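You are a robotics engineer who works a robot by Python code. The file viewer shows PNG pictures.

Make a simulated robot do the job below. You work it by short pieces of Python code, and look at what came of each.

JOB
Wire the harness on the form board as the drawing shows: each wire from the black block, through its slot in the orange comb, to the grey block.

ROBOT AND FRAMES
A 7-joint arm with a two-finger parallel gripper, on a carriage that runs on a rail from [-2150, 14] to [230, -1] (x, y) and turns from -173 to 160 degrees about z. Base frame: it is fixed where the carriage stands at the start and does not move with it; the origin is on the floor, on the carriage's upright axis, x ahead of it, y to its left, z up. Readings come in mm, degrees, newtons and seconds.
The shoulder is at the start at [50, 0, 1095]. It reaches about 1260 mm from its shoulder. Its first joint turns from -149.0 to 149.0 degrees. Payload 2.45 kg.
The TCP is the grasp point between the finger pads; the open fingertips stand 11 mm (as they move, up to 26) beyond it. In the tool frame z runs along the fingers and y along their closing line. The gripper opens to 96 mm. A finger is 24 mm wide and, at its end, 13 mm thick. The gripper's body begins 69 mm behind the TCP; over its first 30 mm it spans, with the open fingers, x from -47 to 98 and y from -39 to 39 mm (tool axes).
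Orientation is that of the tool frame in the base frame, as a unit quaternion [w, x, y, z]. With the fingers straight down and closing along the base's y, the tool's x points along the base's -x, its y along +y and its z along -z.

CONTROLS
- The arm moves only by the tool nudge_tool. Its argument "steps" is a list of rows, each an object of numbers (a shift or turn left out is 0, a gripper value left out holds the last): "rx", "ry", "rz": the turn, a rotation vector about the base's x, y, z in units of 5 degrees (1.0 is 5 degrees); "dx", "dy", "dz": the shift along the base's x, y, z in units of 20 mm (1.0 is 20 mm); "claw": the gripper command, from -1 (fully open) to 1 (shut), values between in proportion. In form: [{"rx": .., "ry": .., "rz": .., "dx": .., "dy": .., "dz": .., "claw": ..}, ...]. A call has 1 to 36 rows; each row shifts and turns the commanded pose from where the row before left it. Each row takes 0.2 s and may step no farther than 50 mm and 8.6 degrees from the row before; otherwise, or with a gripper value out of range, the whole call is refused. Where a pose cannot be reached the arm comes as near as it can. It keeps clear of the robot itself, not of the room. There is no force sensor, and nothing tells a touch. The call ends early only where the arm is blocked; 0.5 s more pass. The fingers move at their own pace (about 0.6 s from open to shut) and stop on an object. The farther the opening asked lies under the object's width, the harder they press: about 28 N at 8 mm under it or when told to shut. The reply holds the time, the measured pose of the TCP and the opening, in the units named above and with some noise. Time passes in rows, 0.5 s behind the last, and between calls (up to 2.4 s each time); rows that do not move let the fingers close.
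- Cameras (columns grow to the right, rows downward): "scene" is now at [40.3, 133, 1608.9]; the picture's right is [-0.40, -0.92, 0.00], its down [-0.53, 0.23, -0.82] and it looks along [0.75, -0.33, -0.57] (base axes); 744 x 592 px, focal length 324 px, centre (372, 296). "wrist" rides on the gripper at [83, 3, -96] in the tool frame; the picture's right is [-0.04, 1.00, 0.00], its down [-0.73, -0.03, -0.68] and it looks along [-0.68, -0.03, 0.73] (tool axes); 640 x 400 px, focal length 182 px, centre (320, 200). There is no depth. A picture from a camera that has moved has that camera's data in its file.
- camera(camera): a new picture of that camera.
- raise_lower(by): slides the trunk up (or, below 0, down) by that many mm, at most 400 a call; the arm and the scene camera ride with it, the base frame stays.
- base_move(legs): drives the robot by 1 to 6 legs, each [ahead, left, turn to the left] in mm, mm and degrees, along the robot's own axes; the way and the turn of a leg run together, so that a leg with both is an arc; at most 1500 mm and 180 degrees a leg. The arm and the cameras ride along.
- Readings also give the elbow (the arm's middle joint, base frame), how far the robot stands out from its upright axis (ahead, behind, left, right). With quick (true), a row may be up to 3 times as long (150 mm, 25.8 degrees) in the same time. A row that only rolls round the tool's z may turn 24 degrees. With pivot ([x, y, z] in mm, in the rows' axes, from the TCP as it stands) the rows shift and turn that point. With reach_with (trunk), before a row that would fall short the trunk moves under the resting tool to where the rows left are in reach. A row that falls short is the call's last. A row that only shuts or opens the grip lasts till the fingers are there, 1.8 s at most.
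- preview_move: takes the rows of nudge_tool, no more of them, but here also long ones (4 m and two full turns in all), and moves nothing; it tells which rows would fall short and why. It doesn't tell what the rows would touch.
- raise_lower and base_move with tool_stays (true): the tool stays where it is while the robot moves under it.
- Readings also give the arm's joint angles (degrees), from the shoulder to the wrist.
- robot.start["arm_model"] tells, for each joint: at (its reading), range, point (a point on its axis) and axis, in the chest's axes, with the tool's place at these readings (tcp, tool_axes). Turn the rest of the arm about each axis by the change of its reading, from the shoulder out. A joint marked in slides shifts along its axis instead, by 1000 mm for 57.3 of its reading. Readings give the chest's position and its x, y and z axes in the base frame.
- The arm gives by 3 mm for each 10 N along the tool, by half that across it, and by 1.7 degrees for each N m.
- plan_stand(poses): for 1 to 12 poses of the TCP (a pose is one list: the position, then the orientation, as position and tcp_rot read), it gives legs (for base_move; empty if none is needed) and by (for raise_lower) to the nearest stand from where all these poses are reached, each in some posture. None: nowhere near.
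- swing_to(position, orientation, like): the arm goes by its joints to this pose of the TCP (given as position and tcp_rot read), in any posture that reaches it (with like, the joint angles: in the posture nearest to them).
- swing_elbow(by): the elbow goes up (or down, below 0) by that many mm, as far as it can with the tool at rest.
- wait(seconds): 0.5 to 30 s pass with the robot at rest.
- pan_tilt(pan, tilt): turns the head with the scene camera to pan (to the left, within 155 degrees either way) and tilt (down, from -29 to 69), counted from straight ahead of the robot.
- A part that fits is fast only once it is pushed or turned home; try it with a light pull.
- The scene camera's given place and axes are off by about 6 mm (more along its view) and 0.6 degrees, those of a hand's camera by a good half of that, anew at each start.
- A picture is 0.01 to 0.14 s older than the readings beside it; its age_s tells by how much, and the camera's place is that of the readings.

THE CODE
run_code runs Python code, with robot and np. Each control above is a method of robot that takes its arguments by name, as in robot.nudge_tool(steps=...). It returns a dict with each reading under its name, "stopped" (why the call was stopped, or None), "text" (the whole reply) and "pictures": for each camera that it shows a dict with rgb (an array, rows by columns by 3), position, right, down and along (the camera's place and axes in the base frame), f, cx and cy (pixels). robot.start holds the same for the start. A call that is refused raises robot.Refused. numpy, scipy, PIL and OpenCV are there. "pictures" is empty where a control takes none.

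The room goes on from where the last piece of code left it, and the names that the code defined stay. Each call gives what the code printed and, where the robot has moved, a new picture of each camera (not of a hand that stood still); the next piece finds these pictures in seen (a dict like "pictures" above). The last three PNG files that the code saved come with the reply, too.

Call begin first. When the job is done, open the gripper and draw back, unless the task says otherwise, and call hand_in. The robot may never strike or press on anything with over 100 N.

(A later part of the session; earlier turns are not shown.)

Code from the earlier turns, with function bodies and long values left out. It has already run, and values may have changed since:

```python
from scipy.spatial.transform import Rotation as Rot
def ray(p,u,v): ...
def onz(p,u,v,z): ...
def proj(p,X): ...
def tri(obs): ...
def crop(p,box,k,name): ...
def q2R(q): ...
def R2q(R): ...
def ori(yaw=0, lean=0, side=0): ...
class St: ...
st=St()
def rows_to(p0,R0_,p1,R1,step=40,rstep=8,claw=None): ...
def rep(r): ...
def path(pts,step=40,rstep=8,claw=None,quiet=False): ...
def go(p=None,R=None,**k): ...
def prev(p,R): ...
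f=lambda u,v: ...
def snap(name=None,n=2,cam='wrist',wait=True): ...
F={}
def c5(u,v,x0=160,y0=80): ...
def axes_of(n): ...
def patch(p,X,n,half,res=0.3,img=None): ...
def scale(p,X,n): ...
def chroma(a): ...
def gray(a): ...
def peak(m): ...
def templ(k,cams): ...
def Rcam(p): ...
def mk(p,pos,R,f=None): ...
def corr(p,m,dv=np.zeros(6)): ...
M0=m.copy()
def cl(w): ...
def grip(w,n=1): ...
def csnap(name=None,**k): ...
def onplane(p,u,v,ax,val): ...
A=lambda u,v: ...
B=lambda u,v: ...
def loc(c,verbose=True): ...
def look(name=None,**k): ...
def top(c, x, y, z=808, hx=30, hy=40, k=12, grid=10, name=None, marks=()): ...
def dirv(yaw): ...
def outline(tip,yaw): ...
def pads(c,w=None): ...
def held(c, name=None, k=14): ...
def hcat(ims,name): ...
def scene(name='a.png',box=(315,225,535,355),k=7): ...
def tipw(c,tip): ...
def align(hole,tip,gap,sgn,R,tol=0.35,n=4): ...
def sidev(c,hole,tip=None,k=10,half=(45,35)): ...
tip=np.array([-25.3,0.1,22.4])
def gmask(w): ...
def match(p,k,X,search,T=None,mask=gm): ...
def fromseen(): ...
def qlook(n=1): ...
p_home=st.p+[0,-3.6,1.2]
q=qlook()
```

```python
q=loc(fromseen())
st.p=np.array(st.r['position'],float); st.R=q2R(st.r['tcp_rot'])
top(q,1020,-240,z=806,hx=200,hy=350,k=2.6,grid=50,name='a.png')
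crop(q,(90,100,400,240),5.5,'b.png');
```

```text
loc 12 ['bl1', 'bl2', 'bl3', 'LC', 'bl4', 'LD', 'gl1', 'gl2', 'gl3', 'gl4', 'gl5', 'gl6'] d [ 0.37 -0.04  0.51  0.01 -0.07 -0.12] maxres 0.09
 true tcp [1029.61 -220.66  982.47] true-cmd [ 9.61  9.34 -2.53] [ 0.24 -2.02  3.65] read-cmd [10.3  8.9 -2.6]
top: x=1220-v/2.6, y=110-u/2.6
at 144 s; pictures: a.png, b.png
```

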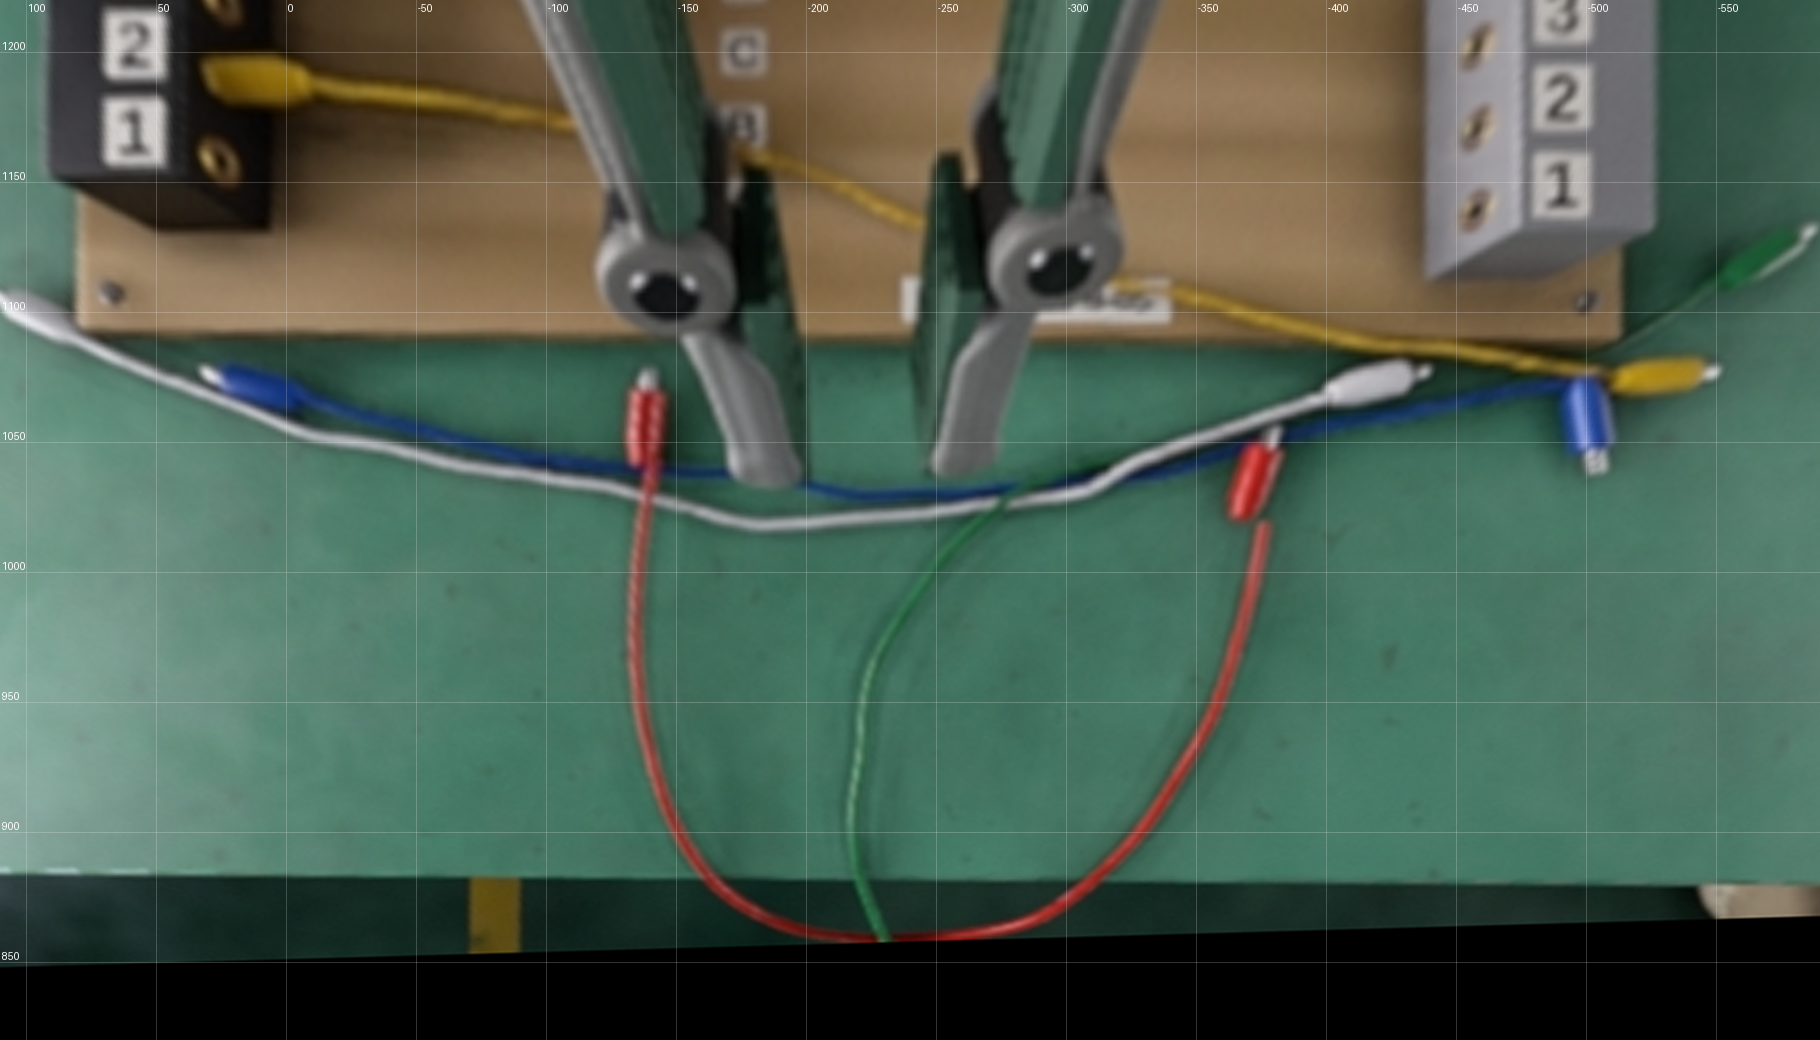

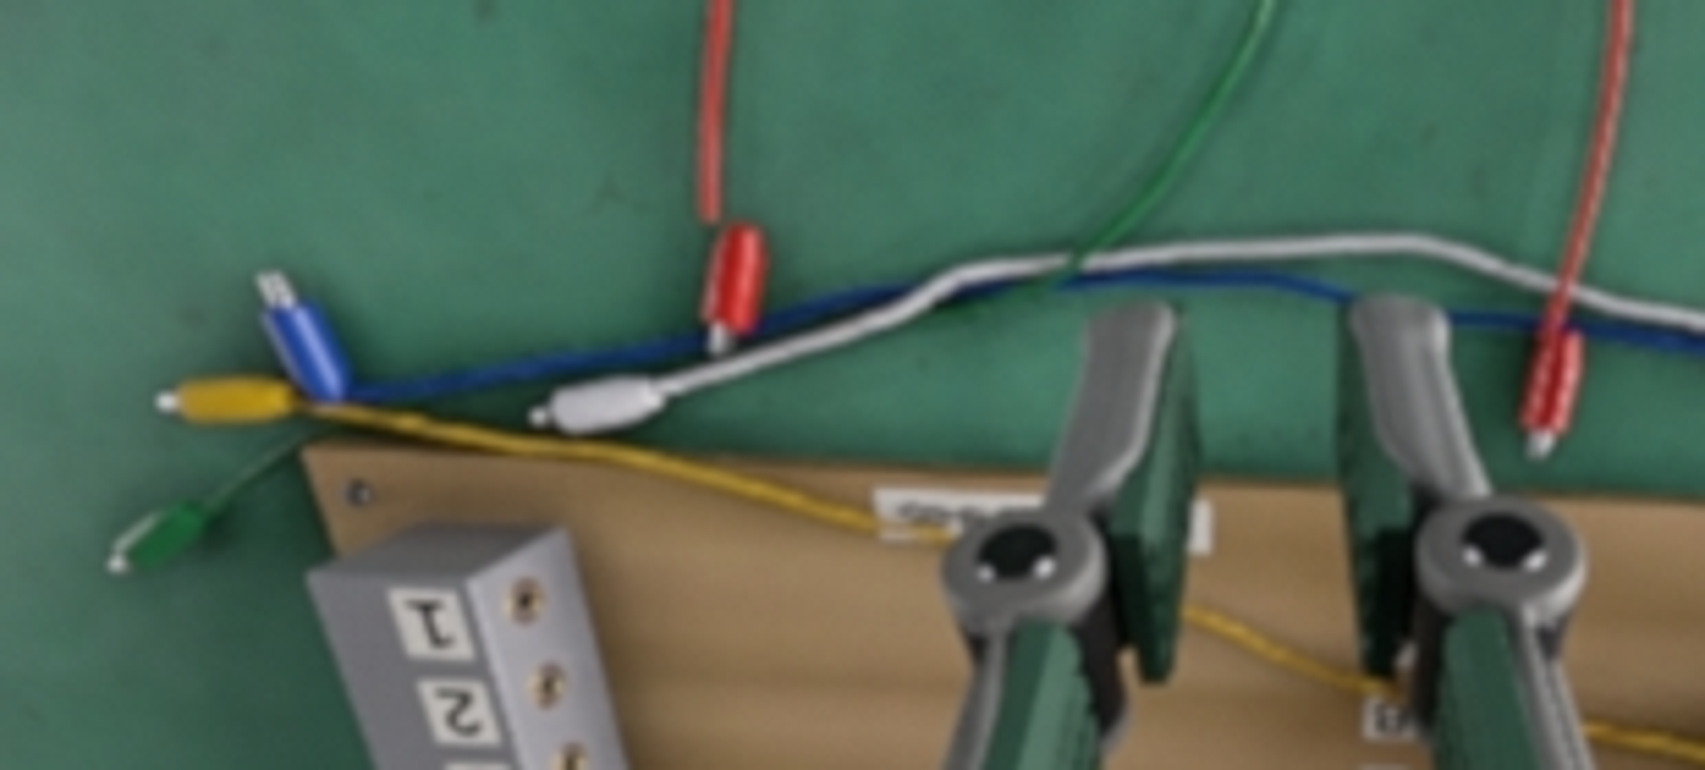

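```python
def path(pts,step=40,rstep=8.4,claw=None,quiet=False):
    rows=[];p=st.p.copy();R=st.R
    if claw is not None: st.claw=claw
    for q in pts:
        if isinstance(q,tuple) and isinstance(q[0],str):
            if q[0]=='w': st.claw=cl(q[1]); rows.append({'claw':st.claw})      # row that only grips
            elif q[0]=='set': st.claw=cl(q[1])
            elif q[0]=='hold': rows+=[{'claw':st.claw} for _ in range(q[1])]
            elif q[0]=='roll':
                n=int(np.ceil(abs(q[1])/23.5)); ax=R.apply([0,0,-1])
                rows+=[dict(zip(('rx','ry','rz'),map(float,ax*q[1]/n/5)),claw=st.claw) for _ in range(n)]
                R=Rot.from_rotvec(ax*q[1],degrees=True)*R
            continue
        if isinstance(q,tuple): p1,R1=q[0],q[1]; sp=q[2] if len(q)>2 else step
        else: p1,R1,sp=q,None,step
        if p1 is None: p1=p
        if R1 is None: R1=R
        rows+=rows_to(p,R,p1,R1,sp,rstep,st.claw); p=np.array(p1,float);R=R1
    for i in range(0,len(rows),36):
        r=robot.nudge_tool(steps=rows[i:i+36]); st.r=r
        if r['stopped'] or 'out of reach' in r['text']:
            print('STOPPED',r['text']); st.p=np.array(r['position'],float); st.R=q2R(r['tcp_rot']); raise RuntimeError('stopped')
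    st.p=p;st.R=R
    if not quiet: rep(r)
    return r
path([('set',60),([915,-218,900],ori(0,-10))],step=48)
```

```text
t 148.2 pos [912.6, -218.6, 897.5] err [-2.4 -0.6 -2.5] rerr [ 0.12 -0.13  0.1 ] grip 59.8 stop None
at 149 s; pictures: scene, wrist
```

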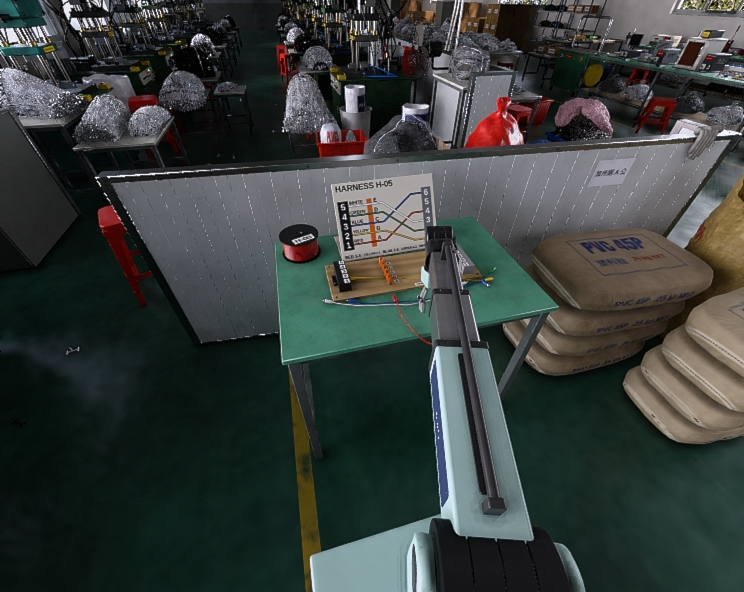

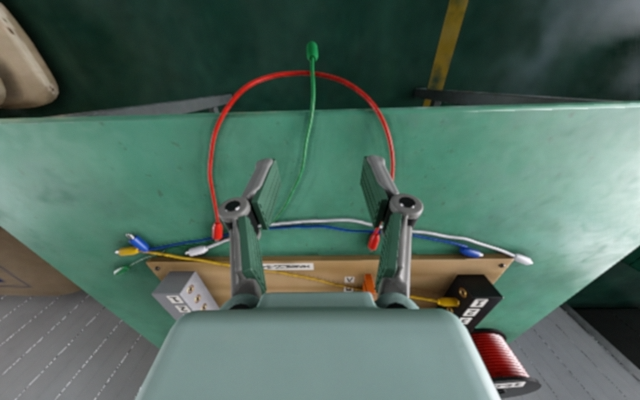

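```python
q=loc(fromseen())
top(q,950,-240,z=804,hx=140,hy=200,k=4,grid=20,name='a.png');
```

```text
loc 2 ['LA', 'H1'] d [-0.18 -0.22  0.6  -0.06 -0.02  0.05] maxres 0.09
 true tcp [ 912.53 -219.41  897.87] true-cmd [-2.47 -1.41 -2.13] [-0.03 -0.04  0.  ] read-cmd [-2.4 -0.6 -2.5]
top: x=1090-v/4, y=-40-u/4
at 149 s; pictures: a.png
```

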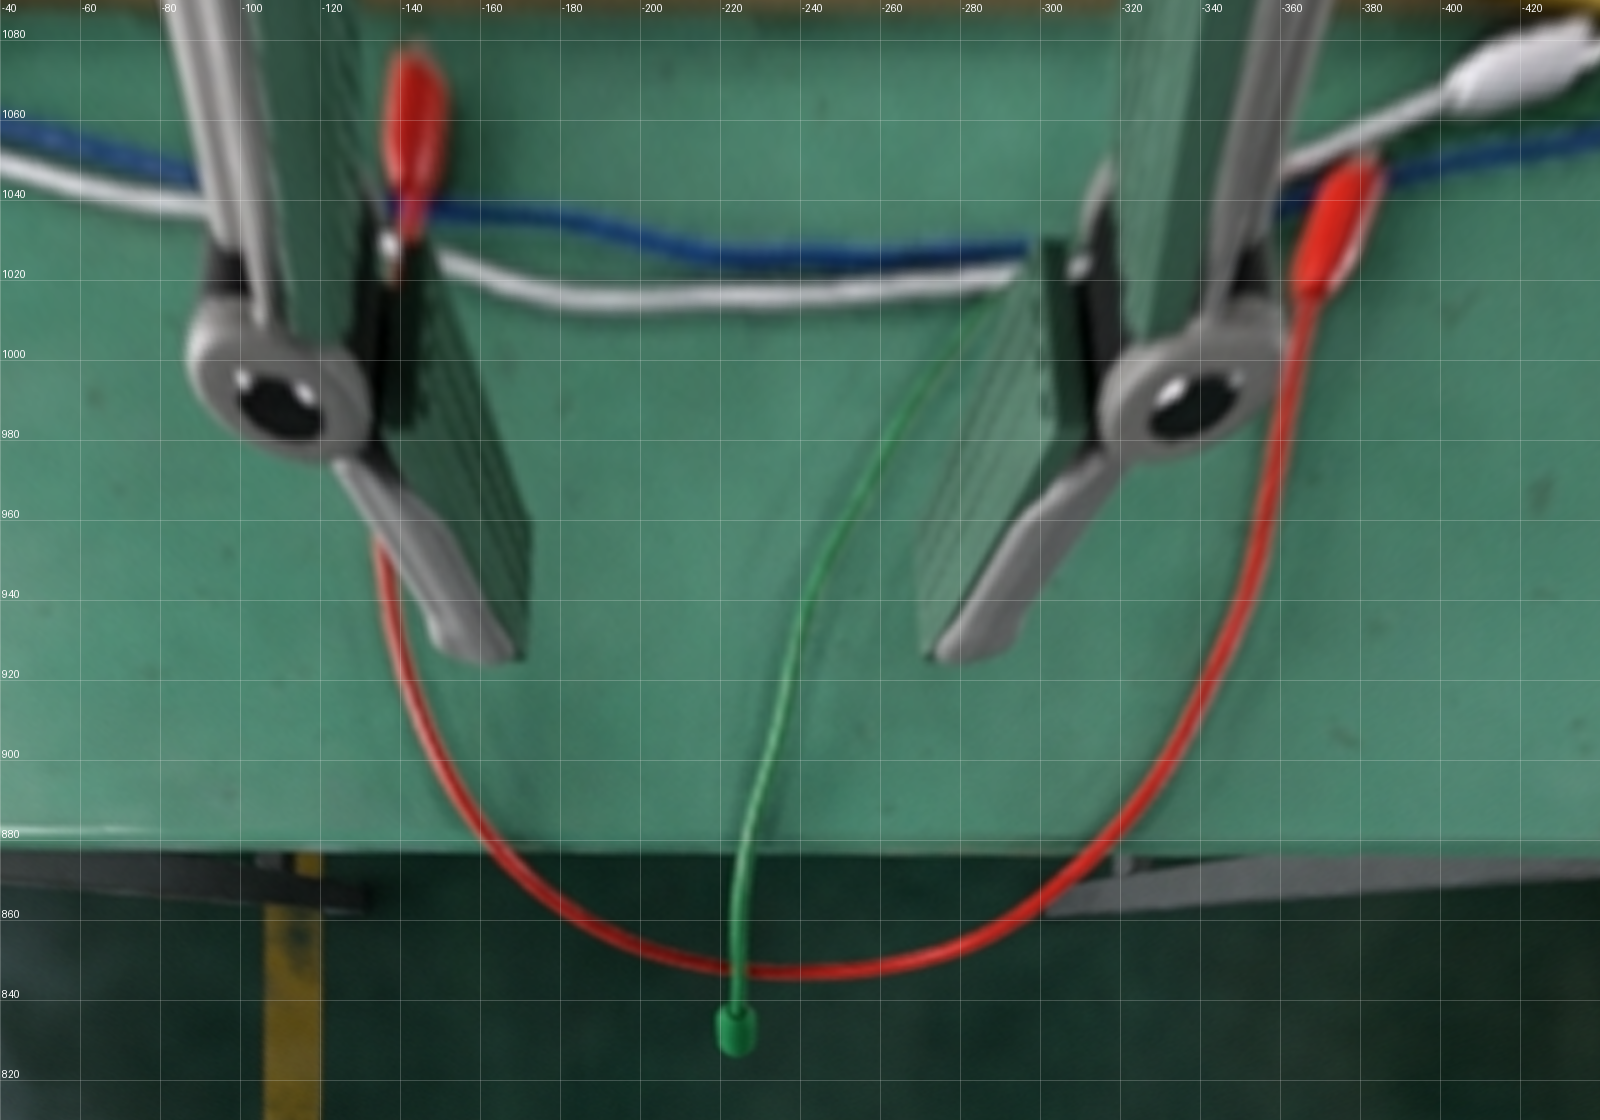

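```python
st.p=st.p+[-2,-1,-1.5]
path([([906,-234,845],ori(-11,0),48),([906,-234,827],None,10),('w',0),('hold',1),([912,-230,870],None,22),([960,-190,910],ori(-30,0),35)])
```

```text
t 155.8 pos [962.6, -190.6, 911.4] err [ 2.6 -0.6  1.4] rerr [ 0.06  0.22 -0.02] grip 1.7 stop None
at 156 s; pictures: scene, wrist
```

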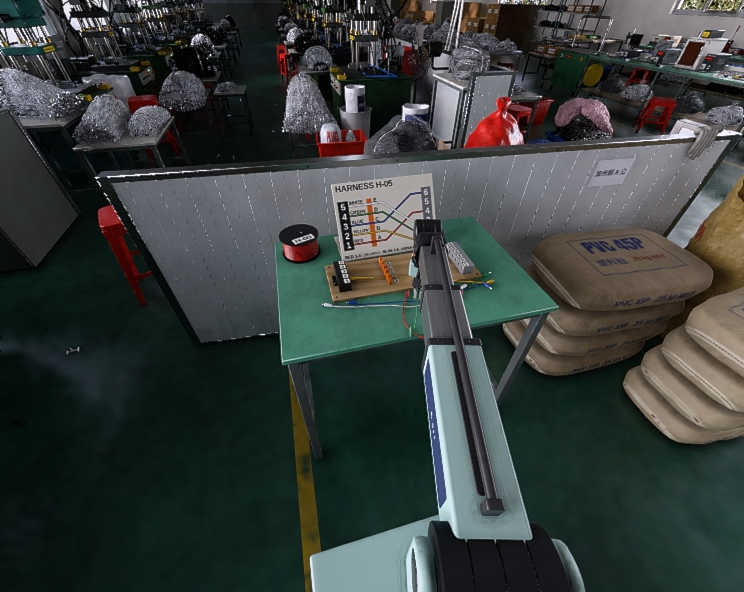

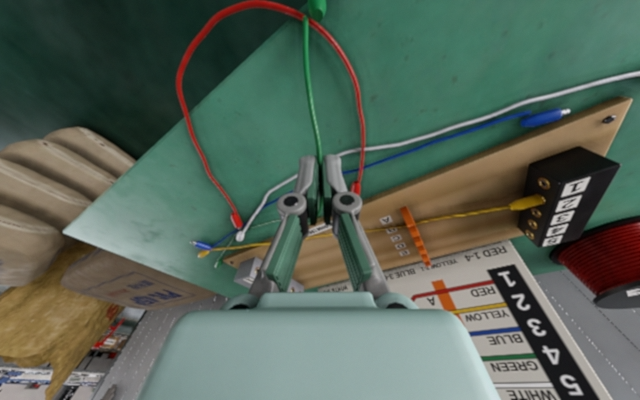

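```python
q=loc(fromseen())
top(q,980,-220,z=804,hx=160,hy=330,k=2.6,grid=50,name='a.png'); crop(seen['scene'],(315,255,535,355),7,'b.png');
```

```text
loc 5 ['bl1', 'LA', 'bl2', 'bl3', 'bl4'] d [ 0.47 -0.44  0.24 -0.11  0.05  0.04] maxres 0.11
 true tcp [ 962.31 -189.66  911.84] true-cmd [2.31 0.34 1.84] [ 0.08  0.22 -0.02] read-cmd [ 2.6 -0.6  1.4]
top: x=1140-v/2.6, y=110-u/2.6
at 156 s; pictures: a.png, b.png
```

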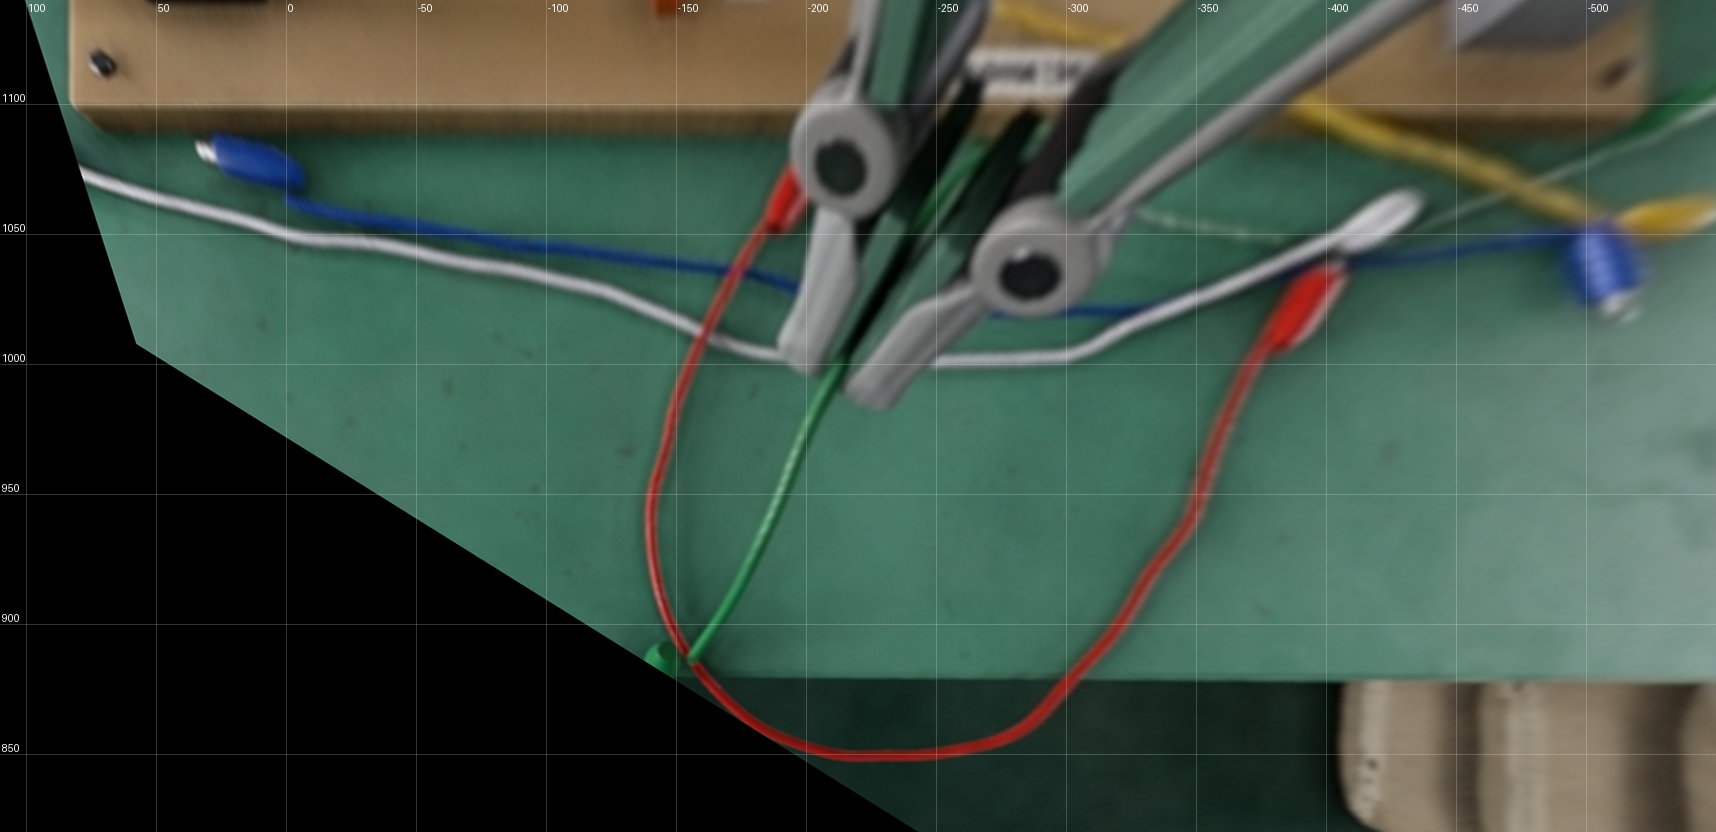

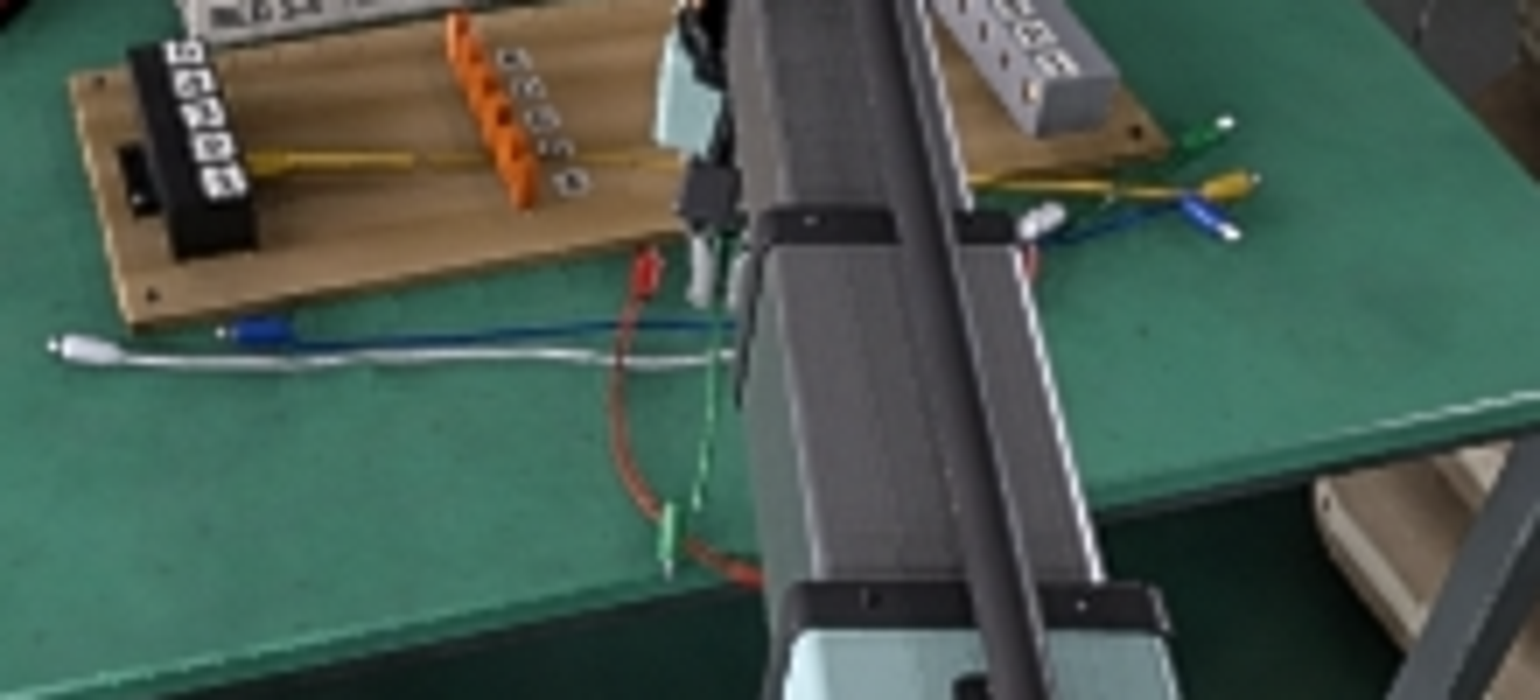

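```python
st.p=st.p+[2,0.3,1.5]
path([([965,-110,930],ori(-60,0),40),([960,-30,905],ori(-90,0),35),([960,-62,830],None,18),('w',30),([960,-55,875],None,45)])
path([('roll',180),([960,35,875],None,48)])
```

```text
t 163.4 pos [958.7, -56.5, 875.4] err [-1.3 -1.5  0.4] rerr [ 0.24 -0.08  0.16] grip 30.1 stop None
t 166.4 pos [960.4, 34.0, 875.2] err [ 0.4 -1.   0.2] rerr [-0.24  0.24 -0.24] grip 30.1 stop None
at 167 s; pictures: scene, wrist
```

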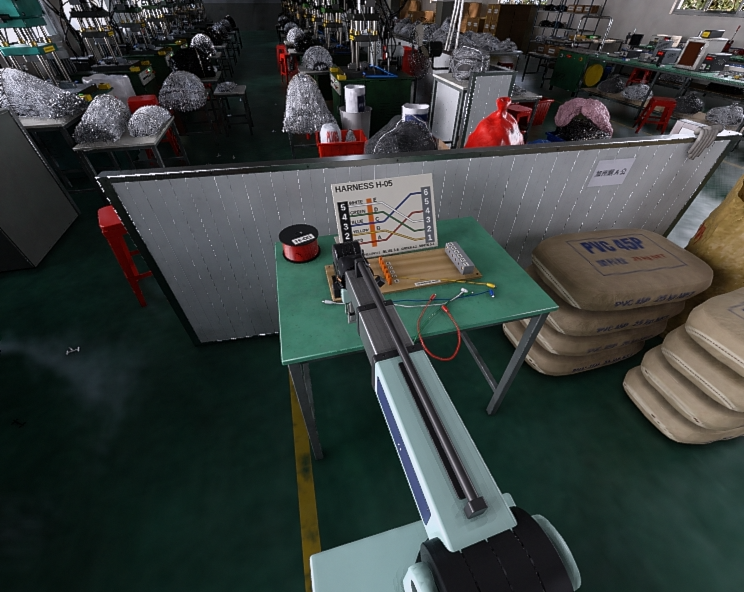

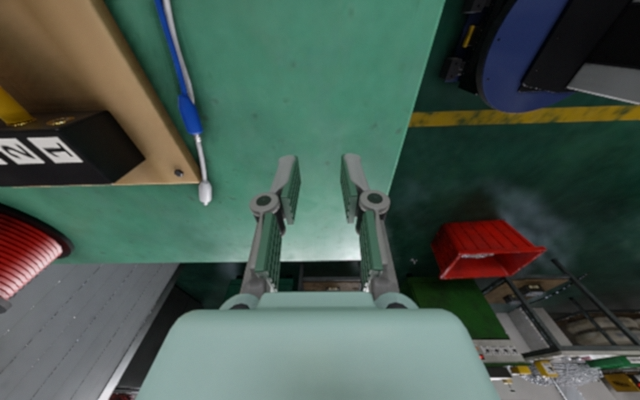

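```python
q=loc(fromseen())
top(q,970,50,z=807.5,hx=80,hy=100,k=7,grid=10,name='a.png'); crop(seen['scene'],(315,255,535,355),6,'b.png');
```

```text
loc: no features
 true tcp [960.94  35.22 874.58] true-cmd [ 0.94  0.22 -0.42] [-0.03  0.16 -0.32] read-cmd [ 0.4 -1.   0.2]
top: x=1050-v/7, y=150-u/7
at 167 s; pictures: a.png, b.png
```

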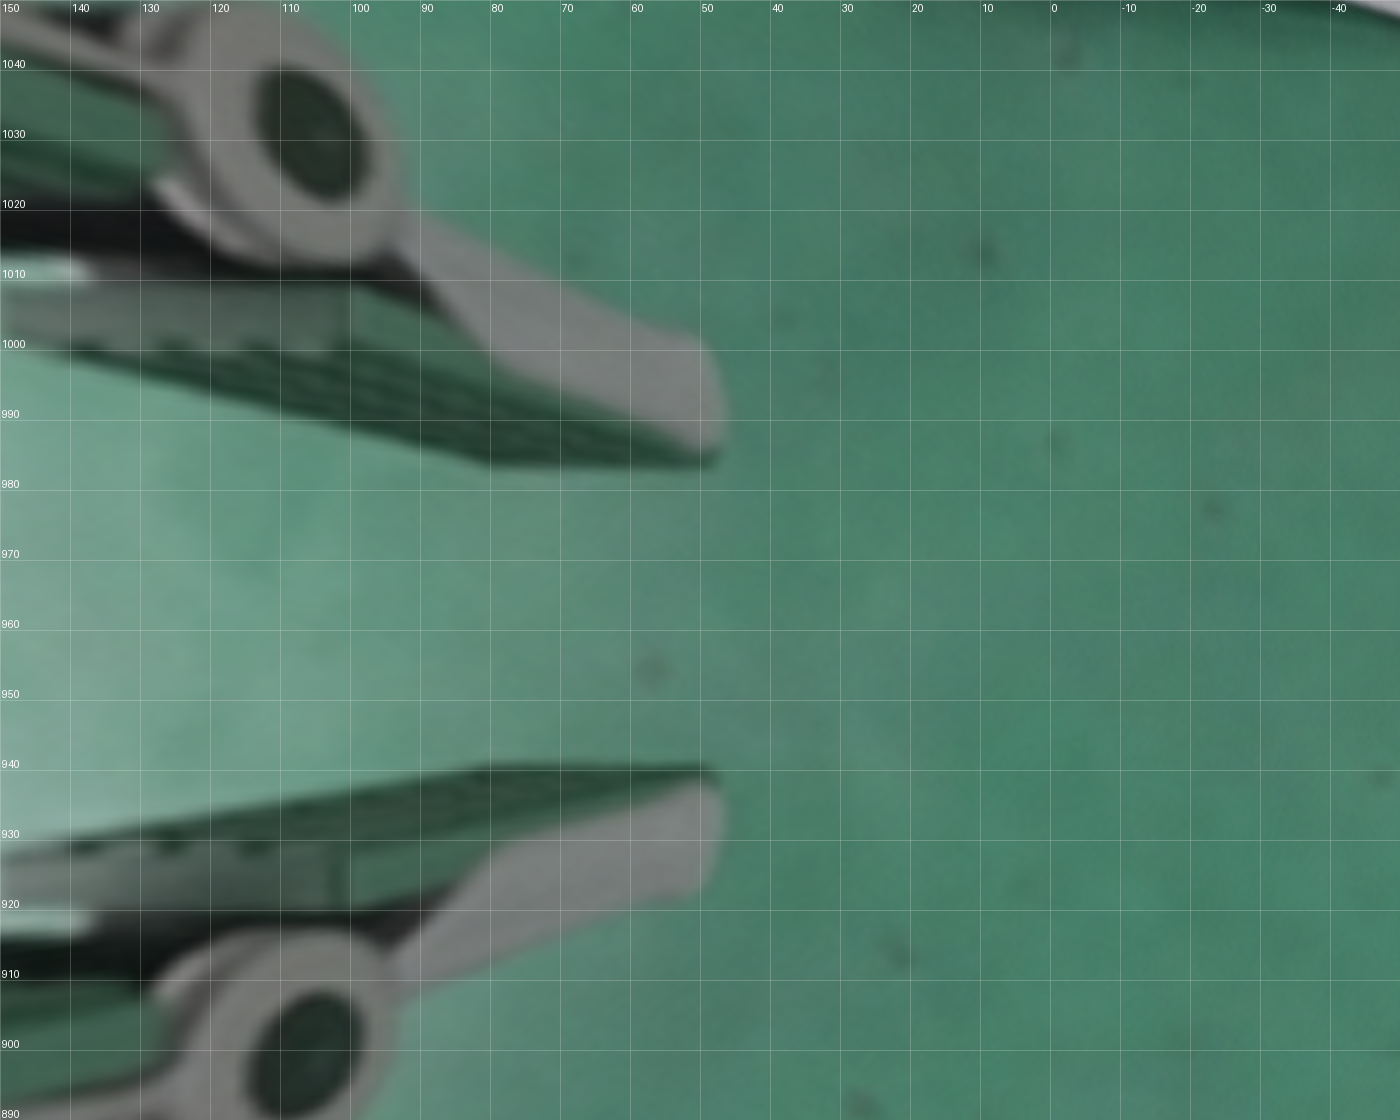

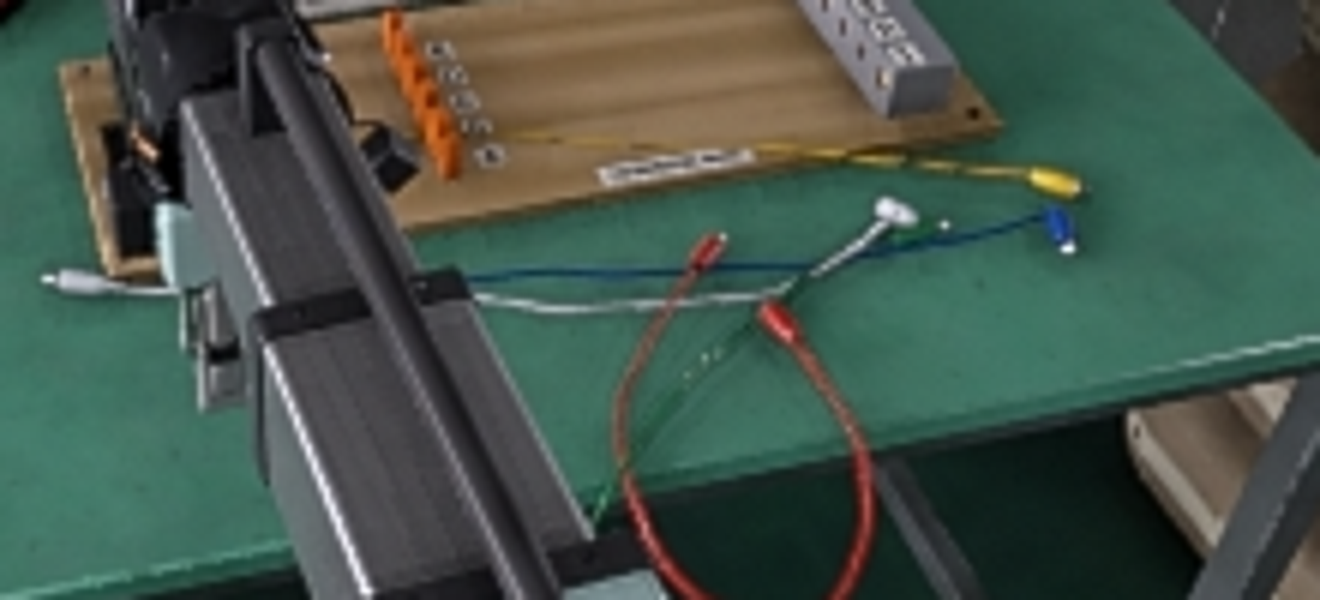

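```python
sc=seen['scene']
for k,uv in (('LA',(488,155)),('gh1',(882,78)),('LE',(437,48))):
    print(k,proj(sc,F[k][0])-[315+uv[0]/6,255+uv[1]/6])
def scorr(sc):
    q=dict(sc); q['cx']=sc['cx']-SOFF[0]; q['cy']=sc['cy']-SOFF[1]; return q
SOFF=np.mean([proj(sc,F[k][0])-[315+uv[0]/6,255+uv[1]/6] for k,uv in (('LA',(488,155)),('gh1',(882,78)),('LE',(437,48)))],0)
top(scorr(sc),950,-240,z=804,hx=200,hy=300,k=2.6,grid=50,name='a.png');
```

```text
LA [-1.51  5.63]
gh1 [-2.11  5.05]
LE [-1.51  5.95]
top: x=1150-v/2.6, y=60-u/2.6
at 167 s; pictures: a.png
```

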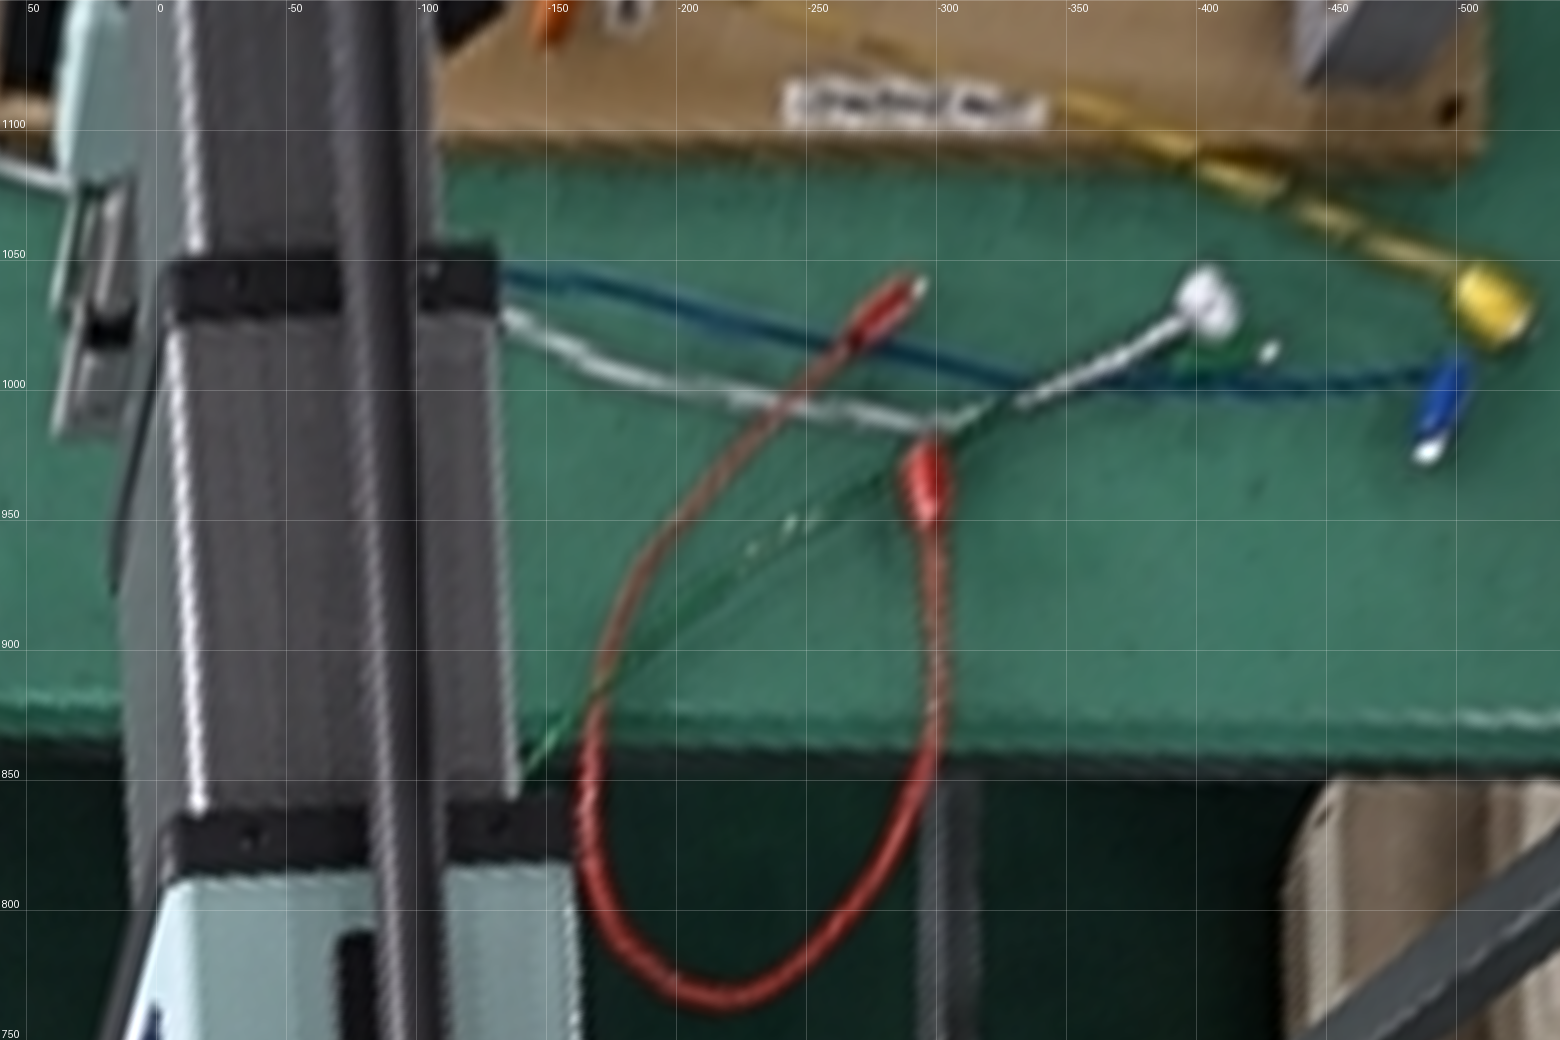

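```python
path([('set',72),('roll',-84),([899,-191,858],ori(-35,0),48),([899,-191,823],None,18),('hold',1),('set',0),([899,-191,827],None,2),('w',0),('hold',1),([915,-195,880],None,28),([1010,-230,960],None,35)])
```

```text
t 175.0 pos [1010.6, -231.1, 960.6] err [ 0.6 -1.1  0.6] rerr [ 0.33 -0.1  -0.28] grip 3.5 stop None
at 175 s; pictures: scene, wrist
```

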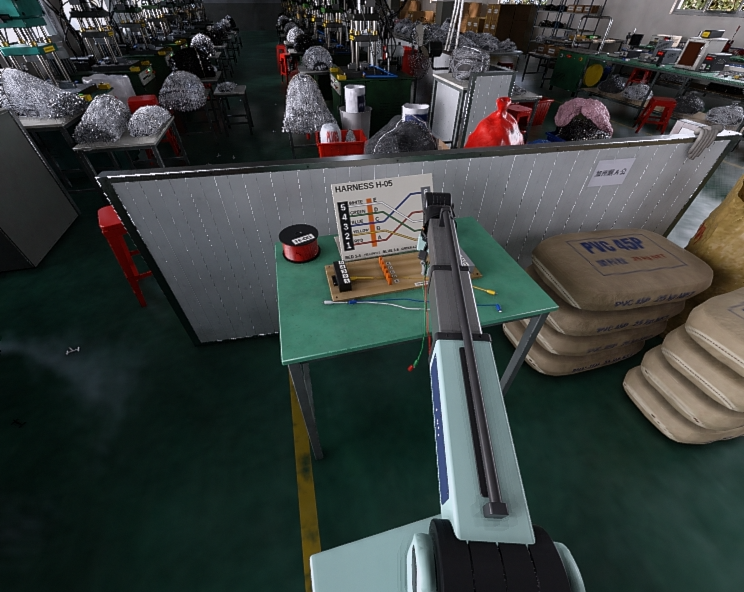

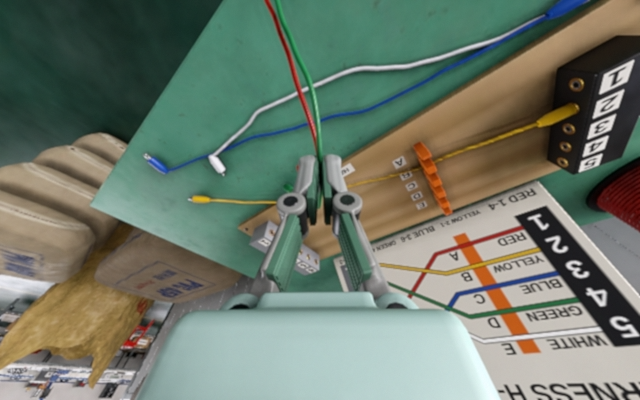

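```python
q=loc(fromseen())
top(q,1080,-230,z=806,hx=220,hy=370,k=2.4,grid=50,name='a.png'); crop(seen['scene'],(315,235,535,385),6,'b.png');crop(q,(240,120,400,260),7,'c.png');
```

```text
loc 10 ['bh1', 'bl1', 'LA', 'bl2', 'bl3', 'LC', 'bl4', 'LD', 'bl5', 'H1'] d [-0.42  0.45 -1.29  0.01  0.11 -0.08] maxres 0.29
 true tcp [1010.86 -229.95  961.52] true-cmd [0.86 0.05 1.52] [ 0.17 -0.01 -0.27] read-cmd [ 0.6 -1.1  0.6]
top: x=1300-v/2.4, y=140-u/2.4
at 175 s; pictures: a.png, b.png, c.png
```

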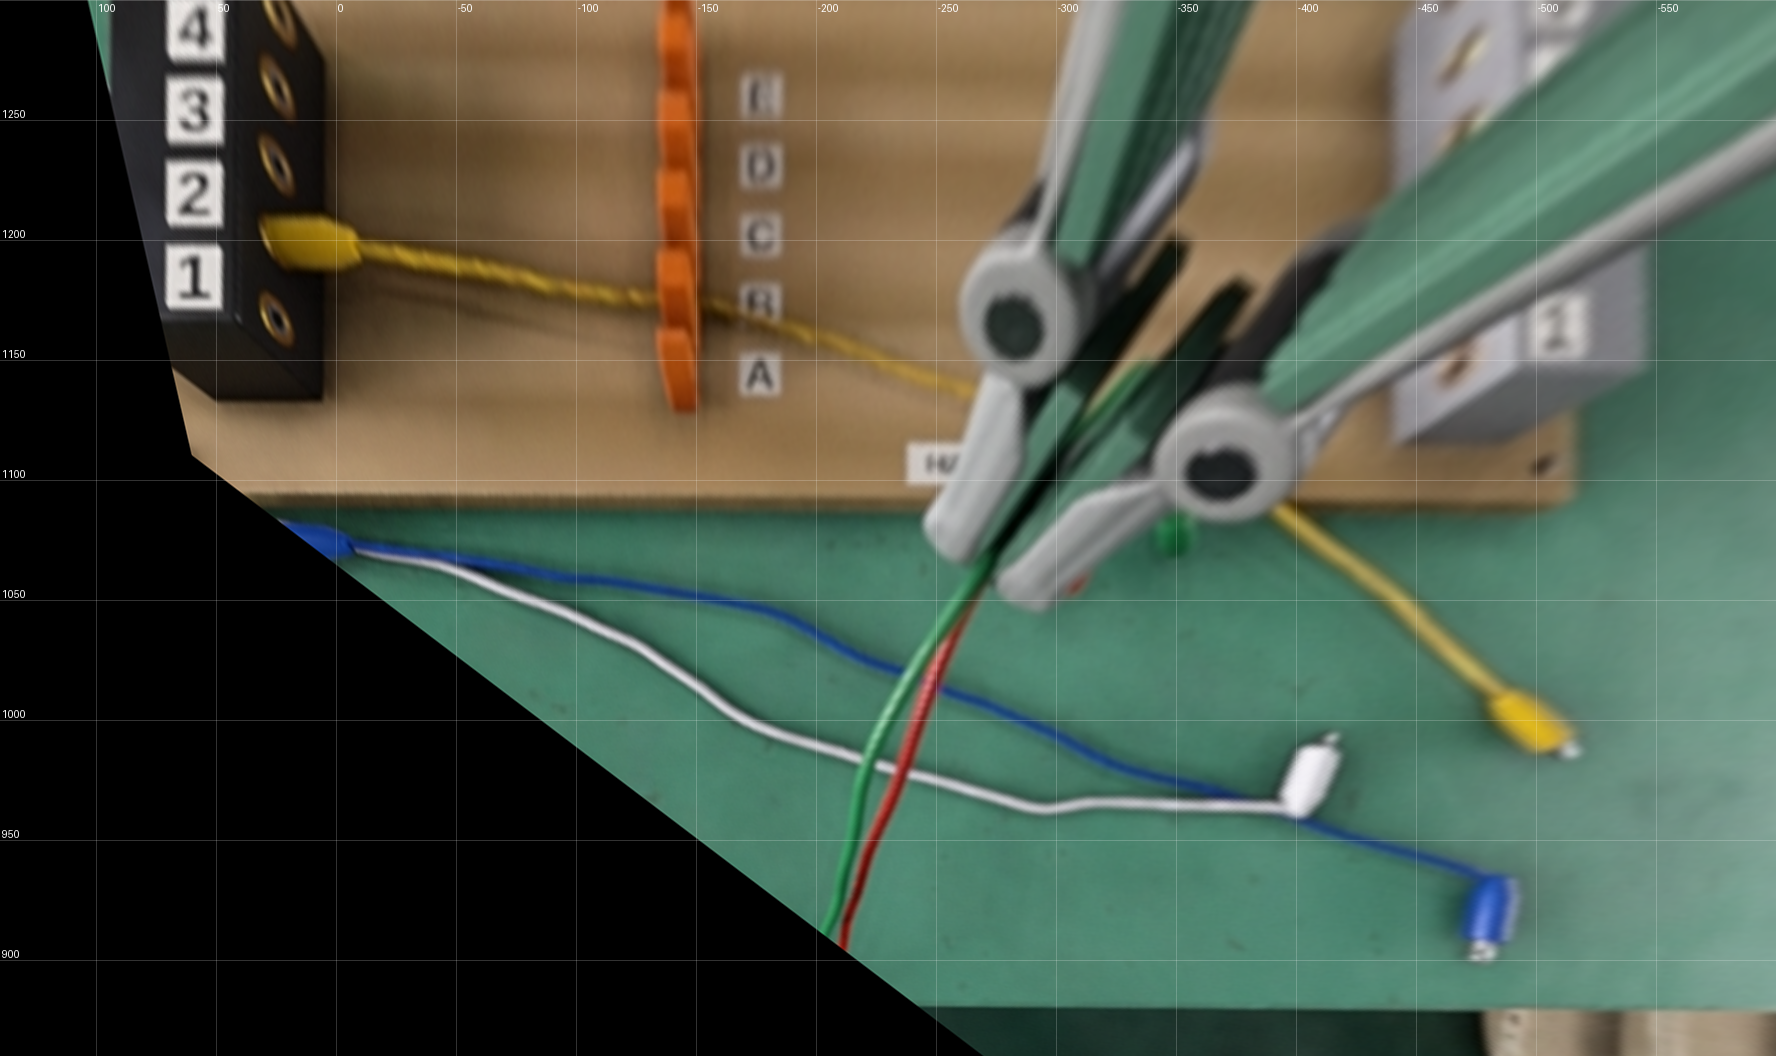

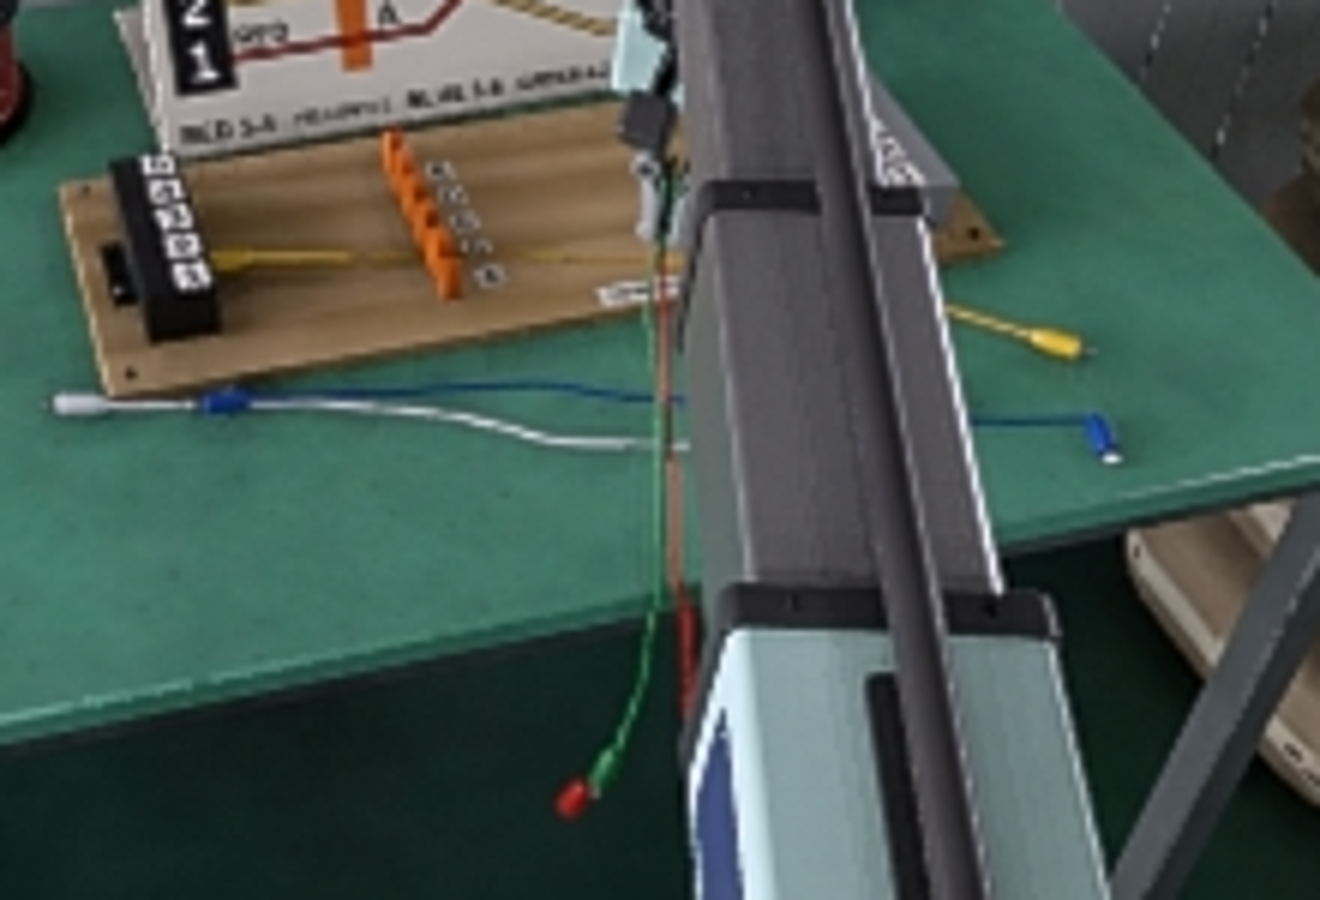

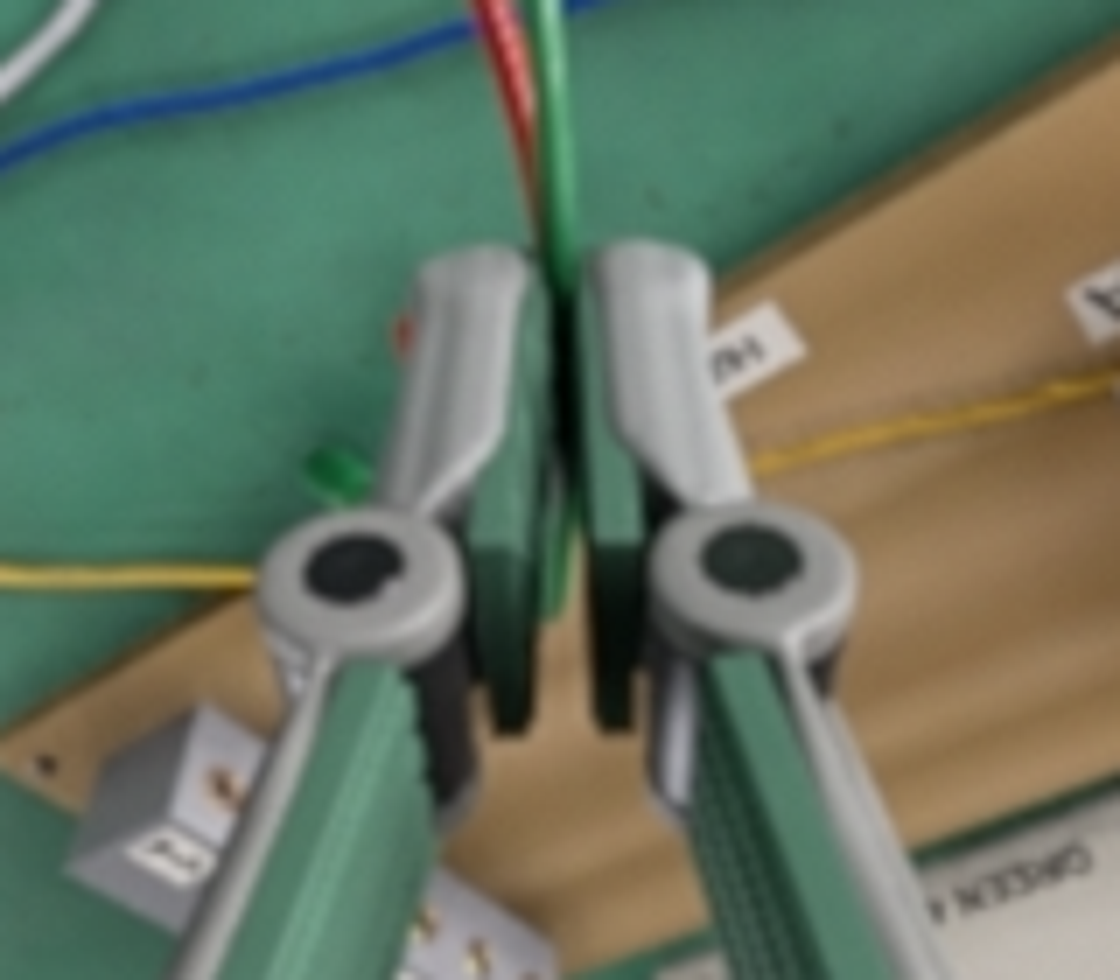

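```python
path([([1080,-330,1130],ori(5,0),48),([1150,-470,1150],ori(38,0),44),('roll',52),([1221,-205,1000],None,44),([1221,-265,846],None,32),('w',30),([1221,-255,895],None,48)])
path([('set',70),([1010,-190,905],None,48)])
```

```text
t 185.4 pos [1221.2, -255.3, 894.4] err [ 0.2 -0.3 -0.6] rerr [-0.16  0.32 -0.32] grip 29.5 stop None
t 187.4 pos [1011.0, -188.5, 903.8] err [ 1.   1.5 -1.2] rerr [-0.32  0.16 -0.32] grip 69.3 stop None
at 188 s; pictures: scene, wrist
```

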